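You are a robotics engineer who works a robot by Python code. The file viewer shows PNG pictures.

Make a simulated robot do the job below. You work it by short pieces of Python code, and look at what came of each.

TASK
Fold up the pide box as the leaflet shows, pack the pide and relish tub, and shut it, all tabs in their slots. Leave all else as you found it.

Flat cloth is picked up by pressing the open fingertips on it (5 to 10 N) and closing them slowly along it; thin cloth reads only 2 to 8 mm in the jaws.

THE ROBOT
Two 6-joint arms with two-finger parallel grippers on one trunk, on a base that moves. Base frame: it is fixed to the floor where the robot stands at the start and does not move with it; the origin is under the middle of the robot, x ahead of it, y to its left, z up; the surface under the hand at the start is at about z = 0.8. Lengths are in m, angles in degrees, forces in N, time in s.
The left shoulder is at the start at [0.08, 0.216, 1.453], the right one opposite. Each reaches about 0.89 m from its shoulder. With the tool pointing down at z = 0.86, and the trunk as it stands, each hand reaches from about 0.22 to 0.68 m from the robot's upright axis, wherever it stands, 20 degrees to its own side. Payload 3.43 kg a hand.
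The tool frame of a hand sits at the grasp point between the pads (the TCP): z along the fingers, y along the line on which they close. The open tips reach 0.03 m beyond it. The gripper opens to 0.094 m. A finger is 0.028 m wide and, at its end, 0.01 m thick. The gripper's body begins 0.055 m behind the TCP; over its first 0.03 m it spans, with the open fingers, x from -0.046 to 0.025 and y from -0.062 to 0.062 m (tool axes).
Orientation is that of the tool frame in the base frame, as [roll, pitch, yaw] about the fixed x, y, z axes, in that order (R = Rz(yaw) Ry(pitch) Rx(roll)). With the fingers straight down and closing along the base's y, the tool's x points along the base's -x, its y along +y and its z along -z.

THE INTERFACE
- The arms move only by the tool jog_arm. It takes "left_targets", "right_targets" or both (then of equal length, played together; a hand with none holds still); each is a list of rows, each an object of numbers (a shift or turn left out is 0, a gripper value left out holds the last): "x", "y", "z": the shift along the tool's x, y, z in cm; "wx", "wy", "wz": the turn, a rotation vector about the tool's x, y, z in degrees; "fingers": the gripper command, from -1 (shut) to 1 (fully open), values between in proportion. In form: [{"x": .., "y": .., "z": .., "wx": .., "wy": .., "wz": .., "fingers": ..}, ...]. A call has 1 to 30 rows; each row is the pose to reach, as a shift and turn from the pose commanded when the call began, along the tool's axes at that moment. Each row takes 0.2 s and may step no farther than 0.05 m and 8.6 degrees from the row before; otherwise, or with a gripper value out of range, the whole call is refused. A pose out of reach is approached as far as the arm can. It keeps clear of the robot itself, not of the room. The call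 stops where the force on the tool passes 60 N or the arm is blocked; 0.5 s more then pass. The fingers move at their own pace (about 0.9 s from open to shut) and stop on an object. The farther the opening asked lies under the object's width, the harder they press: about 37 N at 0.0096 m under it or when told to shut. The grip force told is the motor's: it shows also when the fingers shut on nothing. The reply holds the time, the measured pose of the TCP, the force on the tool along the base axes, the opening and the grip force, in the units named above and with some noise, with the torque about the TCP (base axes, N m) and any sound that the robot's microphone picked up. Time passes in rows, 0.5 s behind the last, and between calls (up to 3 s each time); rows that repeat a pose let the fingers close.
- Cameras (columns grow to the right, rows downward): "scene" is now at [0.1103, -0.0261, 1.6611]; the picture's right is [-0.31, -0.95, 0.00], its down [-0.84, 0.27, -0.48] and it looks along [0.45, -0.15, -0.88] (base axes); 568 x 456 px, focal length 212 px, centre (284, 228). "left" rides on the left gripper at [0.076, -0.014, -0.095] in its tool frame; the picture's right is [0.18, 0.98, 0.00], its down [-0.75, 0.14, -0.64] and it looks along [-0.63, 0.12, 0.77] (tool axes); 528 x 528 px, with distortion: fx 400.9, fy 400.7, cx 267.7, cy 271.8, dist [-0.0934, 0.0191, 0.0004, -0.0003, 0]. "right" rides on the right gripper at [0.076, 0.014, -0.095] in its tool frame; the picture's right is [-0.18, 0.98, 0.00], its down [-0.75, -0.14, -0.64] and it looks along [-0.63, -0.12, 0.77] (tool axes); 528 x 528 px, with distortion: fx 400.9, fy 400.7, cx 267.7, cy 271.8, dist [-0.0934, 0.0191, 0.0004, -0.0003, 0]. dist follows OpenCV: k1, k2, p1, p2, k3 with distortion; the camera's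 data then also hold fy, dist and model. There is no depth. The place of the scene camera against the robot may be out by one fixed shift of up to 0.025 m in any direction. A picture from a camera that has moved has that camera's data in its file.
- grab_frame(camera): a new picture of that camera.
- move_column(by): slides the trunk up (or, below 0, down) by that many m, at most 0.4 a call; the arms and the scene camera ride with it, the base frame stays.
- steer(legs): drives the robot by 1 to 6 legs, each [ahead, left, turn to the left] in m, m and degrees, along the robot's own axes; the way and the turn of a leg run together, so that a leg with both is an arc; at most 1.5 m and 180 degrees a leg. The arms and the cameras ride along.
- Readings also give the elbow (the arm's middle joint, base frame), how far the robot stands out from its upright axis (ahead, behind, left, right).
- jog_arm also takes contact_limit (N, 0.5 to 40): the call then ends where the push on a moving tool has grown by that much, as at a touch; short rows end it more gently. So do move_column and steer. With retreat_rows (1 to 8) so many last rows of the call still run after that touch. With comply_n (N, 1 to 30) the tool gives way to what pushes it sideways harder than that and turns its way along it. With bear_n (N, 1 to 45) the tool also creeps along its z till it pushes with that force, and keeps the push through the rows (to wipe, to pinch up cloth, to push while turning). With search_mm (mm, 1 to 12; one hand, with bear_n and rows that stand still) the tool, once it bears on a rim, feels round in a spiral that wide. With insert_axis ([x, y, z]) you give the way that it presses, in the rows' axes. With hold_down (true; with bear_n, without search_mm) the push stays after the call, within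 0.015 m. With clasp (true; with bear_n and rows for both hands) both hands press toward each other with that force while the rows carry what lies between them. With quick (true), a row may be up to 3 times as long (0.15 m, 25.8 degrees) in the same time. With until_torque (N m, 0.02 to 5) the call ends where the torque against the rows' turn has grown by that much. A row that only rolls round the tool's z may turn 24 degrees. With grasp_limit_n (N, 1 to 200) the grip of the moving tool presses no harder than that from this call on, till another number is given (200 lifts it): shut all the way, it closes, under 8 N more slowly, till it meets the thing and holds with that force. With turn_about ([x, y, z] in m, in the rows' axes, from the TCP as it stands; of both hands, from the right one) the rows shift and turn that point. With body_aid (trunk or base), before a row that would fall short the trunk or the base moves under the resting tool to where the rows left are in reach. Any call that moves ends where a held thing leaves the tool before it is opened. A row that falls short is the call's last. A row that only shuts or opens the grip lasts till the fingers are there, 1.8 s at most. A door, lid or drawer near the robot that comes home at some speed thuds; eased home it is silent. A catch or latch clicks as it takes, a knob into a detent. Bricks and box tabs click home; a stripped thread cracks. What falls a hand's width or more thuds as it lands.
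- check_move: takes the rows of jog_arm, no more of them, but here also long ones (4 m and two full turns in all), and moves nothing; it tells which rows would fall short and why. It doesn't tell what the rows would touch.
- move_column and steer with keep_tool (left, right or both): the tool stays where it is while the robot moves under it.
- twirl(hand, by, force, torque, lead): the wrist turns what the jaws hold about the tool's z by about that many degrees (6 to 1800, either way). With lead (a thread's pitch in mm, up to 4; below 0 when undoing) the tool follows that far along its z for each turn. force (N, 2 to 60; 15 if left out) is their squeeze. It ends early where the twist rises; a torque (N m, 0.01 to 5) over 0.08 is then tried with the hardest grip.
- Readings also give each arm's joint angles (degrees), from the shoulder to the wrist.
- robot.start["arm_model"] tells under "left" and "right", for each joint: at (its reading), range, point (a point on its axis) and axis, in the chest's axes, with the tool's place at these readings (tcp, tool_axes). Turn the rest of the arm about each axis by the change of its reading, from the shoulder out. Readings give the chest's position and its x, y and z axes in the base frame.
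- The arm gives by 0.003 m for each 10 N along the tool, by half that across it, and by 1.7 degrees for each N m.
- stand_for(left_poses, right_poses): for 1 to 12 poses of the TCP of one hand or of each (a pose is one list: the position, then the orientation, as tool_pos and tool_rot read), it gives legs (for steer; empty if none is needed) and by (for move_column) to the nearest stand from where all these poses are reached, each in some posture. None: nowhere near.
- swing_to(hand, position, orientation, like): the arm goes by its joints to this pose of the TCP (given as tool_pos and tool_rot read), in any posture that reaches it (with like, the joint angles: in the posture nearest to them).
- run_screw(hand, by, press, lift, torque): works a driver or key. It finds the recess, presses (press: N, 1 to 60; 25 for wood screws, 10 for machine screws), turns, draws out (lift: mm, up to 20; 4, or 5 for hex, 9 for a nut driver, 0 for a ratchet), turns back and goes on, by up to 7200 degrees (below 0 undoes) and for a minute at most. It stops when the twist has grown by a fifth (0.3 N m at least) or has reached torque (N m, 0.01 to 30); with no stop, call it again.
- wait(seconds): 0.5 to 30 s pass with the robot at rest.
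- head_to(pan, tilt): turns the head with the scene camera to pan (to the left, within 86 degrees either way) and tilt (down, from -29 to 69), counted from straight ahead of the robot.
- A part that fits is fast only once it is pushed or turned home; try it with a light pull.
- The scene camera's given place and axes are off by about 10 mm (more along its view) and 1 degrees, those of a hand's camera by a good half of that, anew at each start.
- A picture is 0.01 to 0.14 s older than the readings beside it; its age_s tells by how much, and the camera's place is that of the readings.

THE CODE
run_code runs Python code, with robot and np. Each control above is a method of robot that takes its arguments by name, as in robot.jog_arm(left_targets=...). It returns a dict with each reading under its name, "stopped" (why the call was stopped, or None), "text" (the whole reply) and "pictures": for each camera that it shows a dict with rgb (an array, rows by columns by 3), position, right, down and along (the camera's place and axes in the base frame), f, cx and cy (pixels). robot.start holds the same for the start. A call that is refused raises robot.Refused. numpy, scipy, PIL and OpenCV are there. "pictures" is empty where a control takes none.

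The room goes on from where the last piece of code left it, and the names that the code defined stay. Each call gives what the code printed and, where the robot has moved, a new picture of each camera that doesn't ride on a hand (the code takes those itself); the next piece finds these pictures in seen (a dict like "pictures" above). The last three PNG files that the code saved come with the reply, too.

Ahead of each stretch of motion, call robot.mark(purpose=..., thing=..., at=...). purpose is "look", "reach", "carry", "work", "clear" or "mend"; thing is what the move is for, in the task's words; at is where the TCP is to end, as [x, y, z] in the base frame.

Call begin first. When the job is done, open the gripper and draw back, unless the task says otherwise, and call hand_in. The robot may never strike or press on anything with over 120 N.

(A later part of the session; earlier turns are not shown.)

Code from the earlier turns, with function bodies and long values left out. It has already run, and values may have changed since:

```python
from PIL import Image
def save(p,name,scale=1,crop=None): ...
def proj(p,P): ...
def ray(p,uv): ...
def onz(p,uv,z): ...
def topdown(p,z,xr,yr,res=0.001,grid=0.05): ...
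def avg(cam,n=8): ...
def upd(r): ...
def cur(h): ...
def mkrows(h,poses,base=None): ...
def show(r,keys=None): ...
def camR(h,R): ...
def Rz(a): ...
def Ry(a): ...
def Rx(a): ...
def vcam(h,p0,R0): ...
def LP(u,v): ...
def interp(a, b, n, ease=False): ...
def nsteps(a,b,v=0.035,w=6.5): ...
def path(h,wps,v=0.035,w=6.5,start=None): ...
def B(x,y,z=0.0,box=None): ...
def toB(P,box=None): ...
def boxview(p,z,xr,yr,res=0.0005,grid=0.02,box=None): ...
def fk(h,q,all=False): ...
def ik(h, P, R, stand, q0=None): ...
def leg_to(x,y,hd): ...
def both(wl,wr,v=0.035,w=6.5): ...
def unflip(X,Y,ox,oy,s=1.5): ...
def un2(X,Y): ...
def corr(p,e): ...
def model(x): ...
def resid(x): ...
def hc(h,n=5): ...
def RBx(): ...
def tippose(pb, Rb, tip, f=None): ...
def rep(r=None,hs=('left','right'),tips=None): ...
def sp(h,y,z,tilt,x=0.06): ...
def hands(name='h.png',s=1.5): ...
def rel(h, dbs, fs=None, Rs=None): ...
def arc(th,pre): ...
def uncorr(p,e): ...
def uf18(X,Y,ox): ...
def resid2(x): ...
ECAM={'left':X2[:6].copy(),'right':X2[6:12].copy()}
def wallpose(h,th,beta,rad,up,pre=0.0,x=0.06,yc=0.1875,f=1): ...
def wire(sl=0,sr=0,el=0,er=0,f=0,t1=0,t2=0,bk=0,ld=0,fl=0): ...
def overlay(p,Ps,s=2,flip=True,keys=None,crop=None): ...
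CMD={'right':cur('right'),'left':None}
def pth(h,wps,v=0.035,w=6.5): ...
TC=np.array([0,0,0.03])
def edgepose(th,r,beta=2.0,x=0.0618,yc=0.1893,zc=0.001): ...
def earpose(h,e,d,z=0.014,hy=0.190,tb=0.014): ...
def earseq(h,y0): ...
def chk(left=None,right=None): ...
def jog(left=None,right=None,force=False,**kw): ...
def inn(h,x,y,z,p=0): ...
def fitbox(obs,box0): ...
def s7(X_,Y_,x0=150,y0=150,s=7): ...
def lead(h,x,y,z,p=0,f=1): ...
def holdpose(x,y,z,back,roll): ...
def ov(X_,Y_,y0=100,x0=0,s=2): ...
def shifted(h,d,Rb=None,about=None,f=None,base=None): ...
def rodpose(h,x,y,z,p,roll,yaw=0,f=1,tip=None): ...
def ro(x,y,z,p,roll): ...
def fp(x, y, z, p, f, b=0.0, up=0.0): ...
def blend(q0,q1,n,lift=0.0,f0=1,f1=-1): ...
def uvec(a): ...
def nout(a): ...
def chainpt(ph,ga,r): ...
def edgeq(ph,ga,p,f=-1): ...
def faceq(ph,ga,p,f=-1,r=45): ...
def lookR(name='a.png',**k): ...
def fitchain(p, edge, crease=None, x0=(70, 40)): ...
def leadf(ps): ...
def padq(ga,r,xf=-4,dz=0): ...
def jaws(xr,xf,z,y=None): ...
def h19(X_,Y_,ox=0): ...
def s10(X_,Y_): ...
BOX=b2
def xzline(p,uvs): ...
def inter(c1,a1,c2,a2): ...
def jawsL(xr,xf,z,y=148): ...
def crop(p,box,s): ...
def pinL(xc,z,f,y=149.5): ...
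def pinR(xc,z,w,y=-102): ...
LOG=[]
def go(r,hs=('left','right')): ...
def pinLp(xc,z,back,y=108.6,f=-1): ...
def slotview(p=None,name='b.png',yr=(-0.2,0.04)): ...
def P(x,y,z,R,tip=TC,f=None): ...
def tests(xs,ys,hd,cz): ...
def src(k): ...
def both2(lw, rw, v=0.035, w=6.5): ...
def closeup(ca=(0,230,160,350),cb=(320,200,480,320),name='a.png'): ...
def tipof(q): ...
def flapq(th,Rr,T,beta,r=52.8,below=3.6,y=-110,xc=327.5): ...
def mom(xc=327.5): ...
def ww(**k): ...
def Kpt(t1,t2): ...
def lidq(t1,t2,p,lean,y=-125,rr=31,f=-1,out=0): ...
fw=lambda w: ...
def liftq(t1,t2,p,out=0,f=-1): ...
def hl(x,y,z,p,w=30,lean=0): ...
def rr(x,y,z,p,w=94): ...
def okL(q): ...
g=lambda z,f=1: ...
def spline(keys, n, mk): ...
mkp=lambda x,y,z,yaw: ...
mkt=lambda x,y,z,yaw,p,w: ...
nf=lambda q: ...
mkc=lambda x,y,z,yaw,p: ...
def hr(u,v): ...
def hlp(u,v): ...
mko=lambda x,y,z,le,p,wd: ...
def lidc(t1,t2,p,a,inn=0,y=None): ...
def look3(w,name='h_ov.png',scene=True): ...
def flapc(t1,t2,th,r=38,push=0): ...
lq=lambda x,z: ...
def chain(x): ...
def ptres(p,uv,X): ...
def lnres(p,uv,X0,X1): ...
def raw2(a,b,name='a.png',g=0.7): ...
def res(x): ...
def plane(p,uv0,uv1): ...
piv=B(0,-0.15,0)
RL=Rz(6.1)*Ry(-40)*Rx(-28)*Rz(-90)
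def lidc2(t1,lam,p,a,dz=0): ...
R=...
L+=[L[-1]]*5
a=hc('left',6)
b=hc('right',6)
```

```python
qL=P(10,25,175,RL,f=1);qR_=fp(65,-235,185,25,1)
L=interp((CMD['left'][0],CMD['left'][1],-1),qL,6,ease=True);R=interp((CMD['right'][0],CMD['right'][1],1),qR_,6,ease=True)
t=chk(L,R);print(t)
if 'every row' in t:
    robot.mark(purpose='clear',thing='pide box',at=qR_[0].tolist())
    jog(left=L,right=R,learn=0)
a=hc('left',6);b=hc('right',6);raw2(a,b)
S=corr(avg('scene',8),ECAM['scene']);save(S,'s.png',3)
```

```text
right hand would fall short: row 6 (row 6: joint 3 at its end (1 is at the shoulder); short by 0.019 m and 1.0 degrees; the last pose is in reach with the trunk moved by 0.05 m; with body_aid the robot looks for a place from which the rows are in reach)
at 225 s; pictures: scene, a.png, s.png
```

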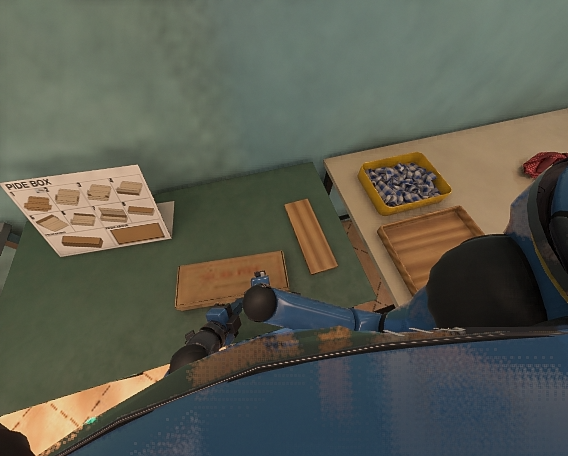

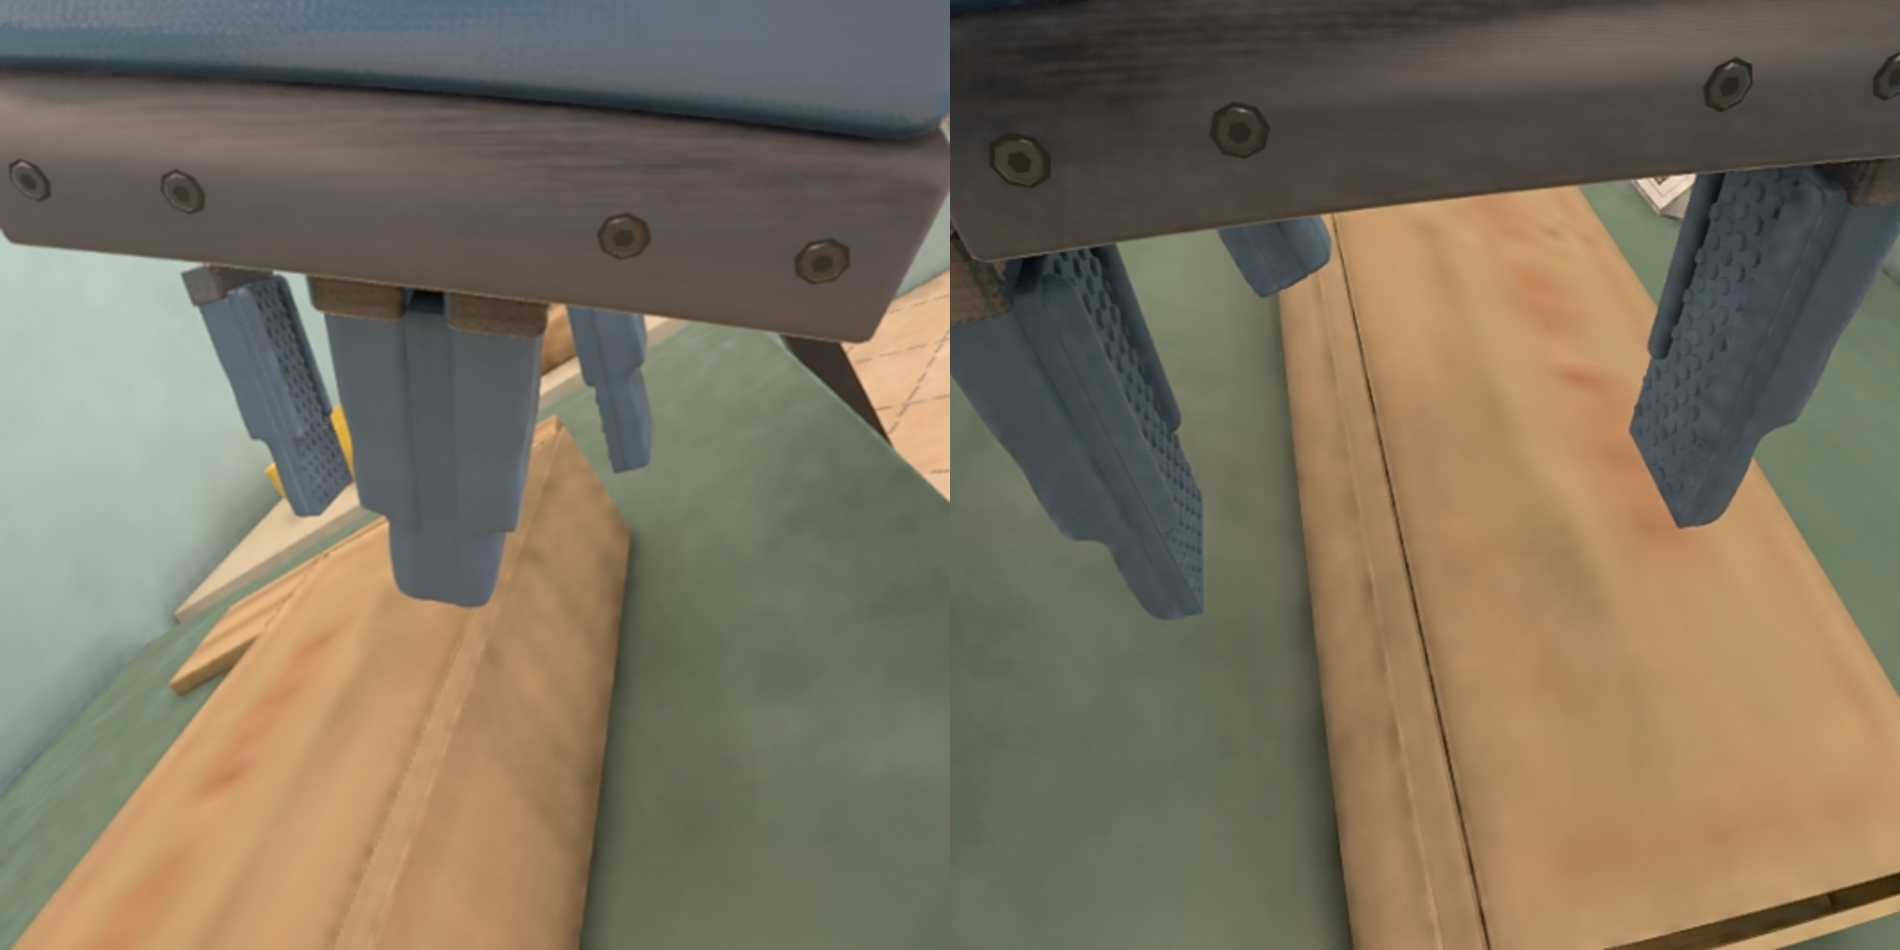

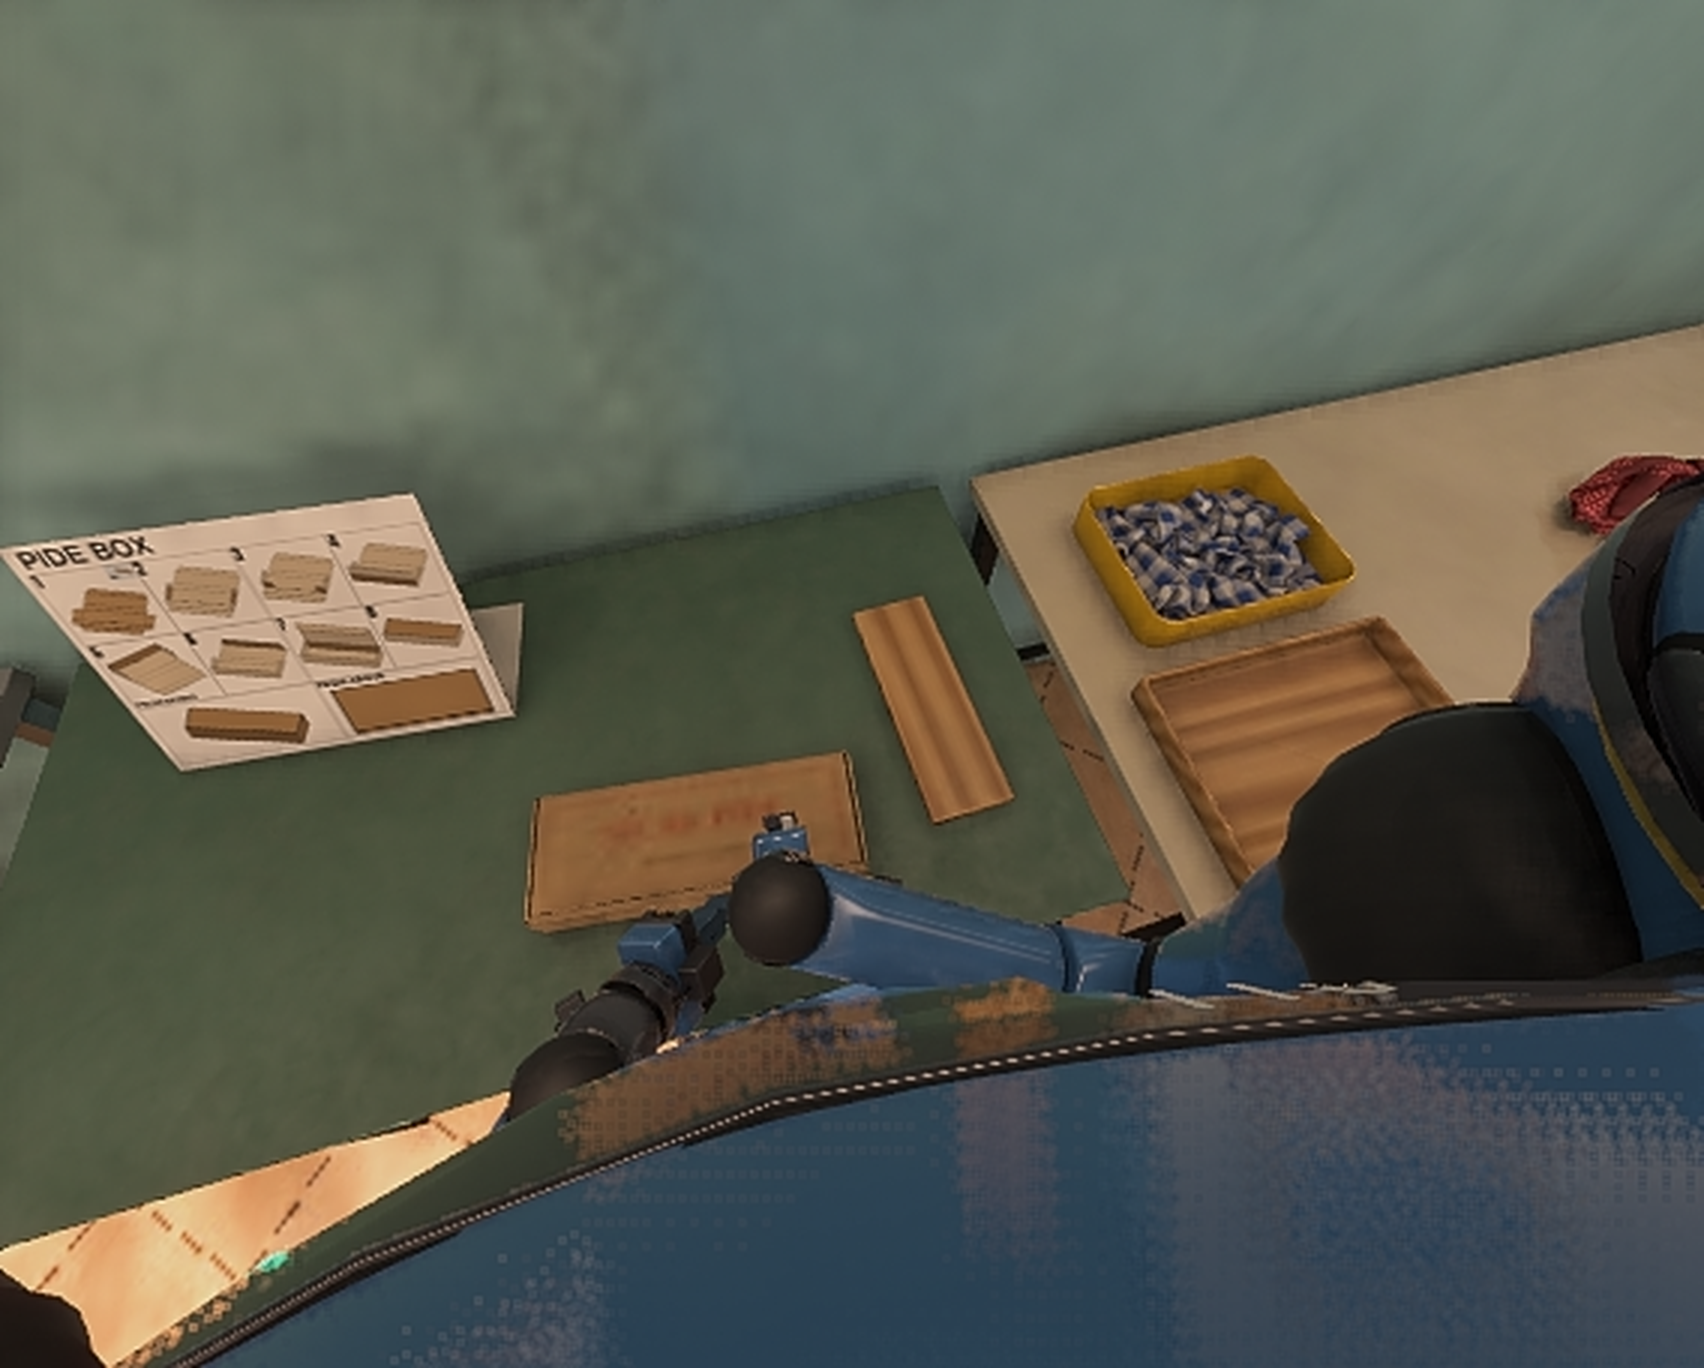

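```python
qL=P(-5,0,140,RL,f=1);qR_=fp(58,-165,135,21,1)
L=interp((CMD['left'][0],CMD['left'][1],-1),qL,4,ease=True);R=interp((CMD['right'][0],CMD['right'][1],1),qR_,4,ease=True)
t=chk(L,R);print(t)
if 'every row' in t:
    robot.mark(purpose='clear',thing='pide box',at=(qR_[0]+[0,0,0.09]).tolist())
    jog(left=L,right=R,learn=0)
    r=go(robot.move_column(by=0.09))
a=hc('left',6);b=hc('right',6);raw2(a,b)
S=corr(avg('scene',8),ECAM['scene']);save(S,'s.png',6,(120,170,380,340))
```

```text
every row is in reach
t 226.8 stopped: None
left tcp [-23.3  11.4 160. ] tip+ [ 30.9   2.8 169.7] tip- [-40.8  -4.3 109.5] rot [  43.3  -20.8 -102.9] Fb [-0.1  0.7 -0.1] Tb [0. 0. 0.] op 0.0938 gf 0.0
right tcp [   3.7 -163.5  146. ] tip+ [ -29.3 -163.1  101.4] tip- [  58.  -163.6  134.5] rot [-20.8  -0.4  89.8] Fb [-0.3  0.4  0. ] Tb [-0.01  0.01  0.01] op 0.0934 gf 0.0
t 228.4 stopped: None
left tcp [-23.   12.2 251. ] tip+ [ 31.2   3.9 260.7] tip- [-40.3  -3.5 200.5] rot [  43.4  -20.8 -102.7] Fb [ 0.1  1.  -0.3] Tb [0.02 0.01 0.04] op 0.0938 gf 0.2
right tcp [   3.8 -163.3  235.2] tip+ [ -29.2 -162.9  190.6] tip- [  58.1 -163.4  223.7] rot [-20.8  -0.4  89.8] Fb [0.4 0.5 0.9] Tb [ 0.01 -0.01 -0.01] op 0.0934 gf 0.1
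at 228 s; pictures: scene, a.png, s.png
```

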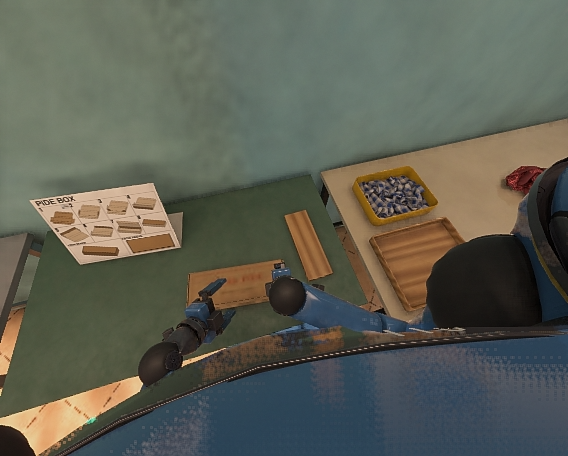

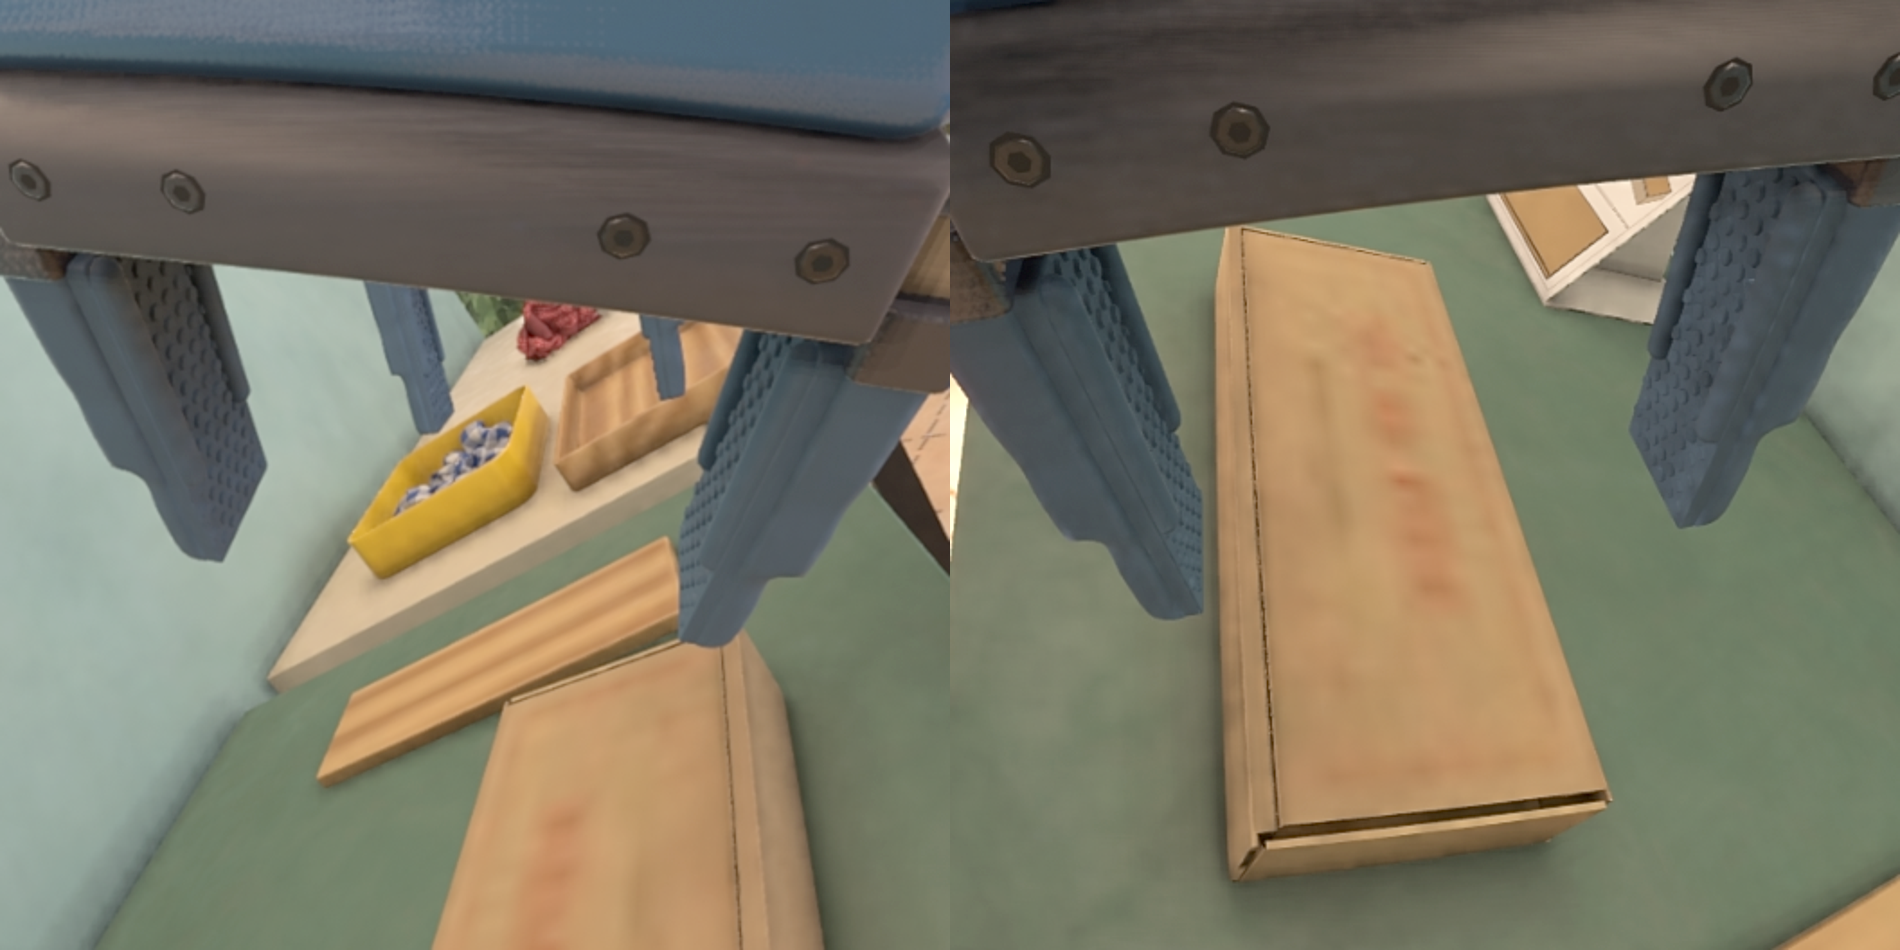

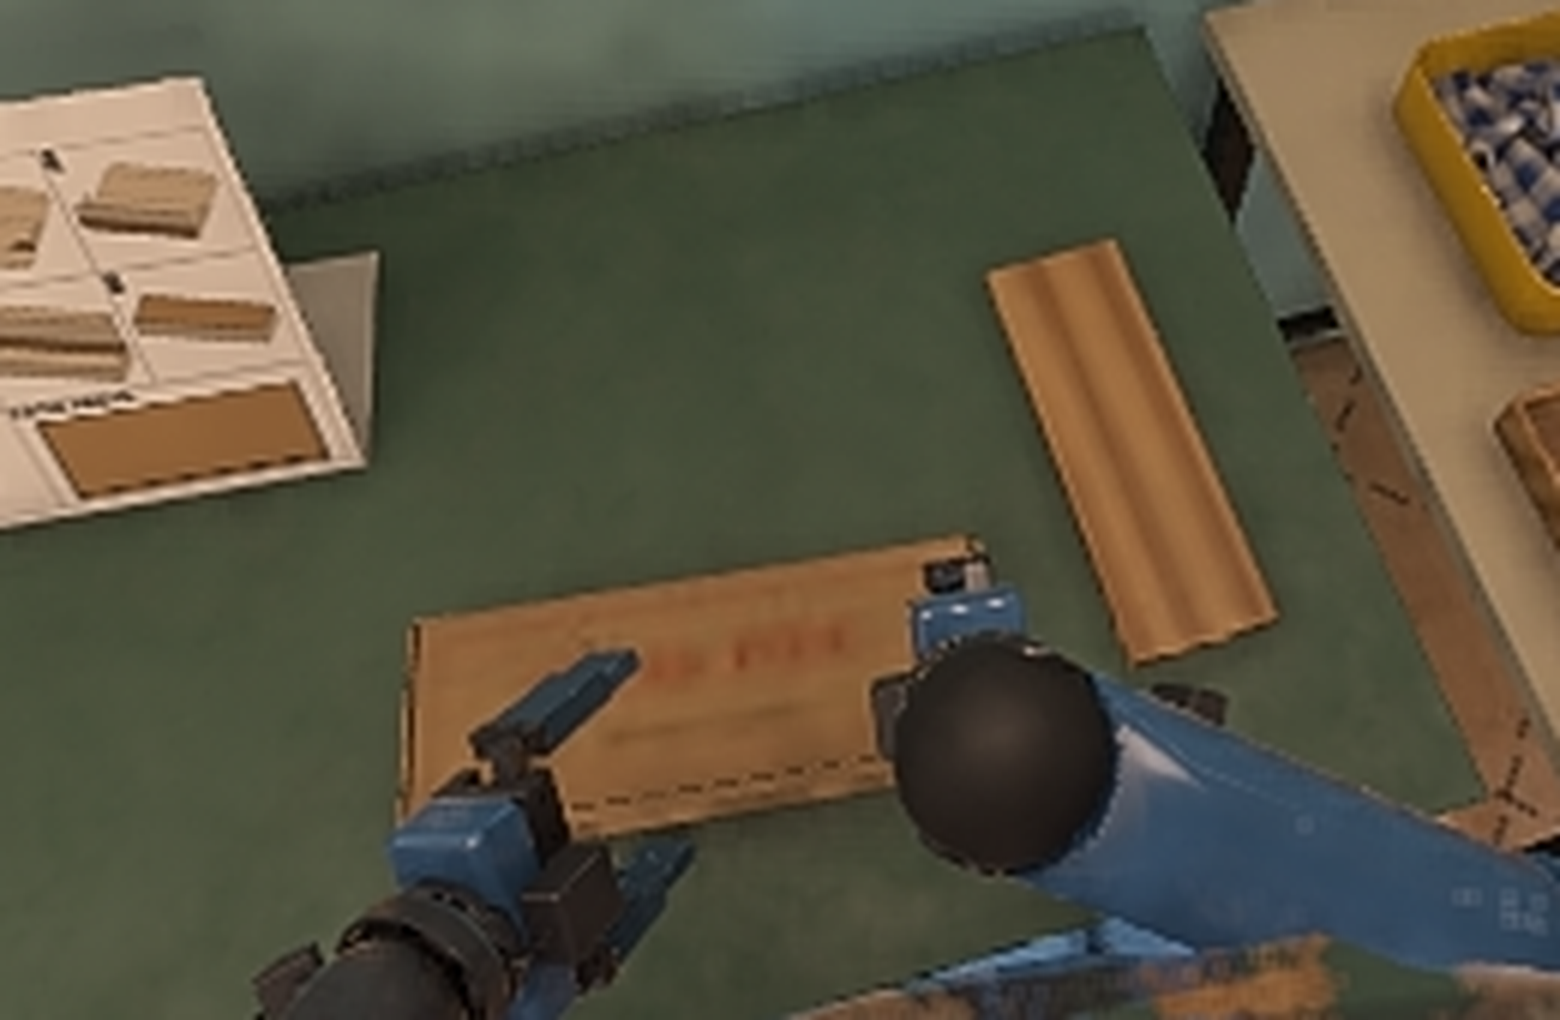

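```python
for t in LOG:
    L=t.split('\n')
    for l in L:
        if l.startswith('heard'): print(L[0],l)
print([l for l in LOG[-1].split('\n') if l.startswith('stops')])
S0c=corr(robot.start['pictures']['scene'],ECAM['scene'])
Image.fromarray(np.hstack([boxview(p,0.005,(-0.1,0.6),(-0.5,0.65),res=0.0013,grid=0.1) for p in (S0c,S)])).save('a.png')
```

```text
time: 125.8 heard: click, click
time: 224.4 heard: click
['stops so far: 1, the hardest at 61 N']
at 228 s; pictures: a.png
```

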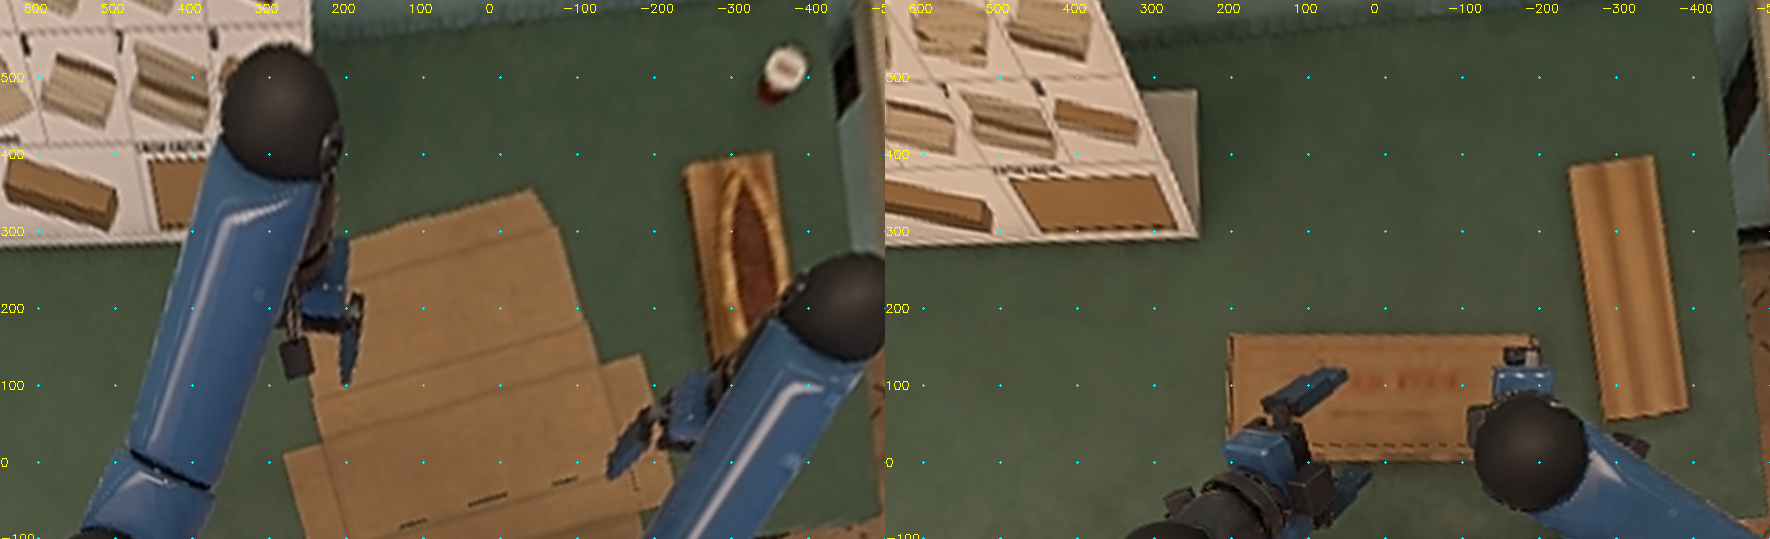

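Request:
hand_in()

```text
Handed in.
```

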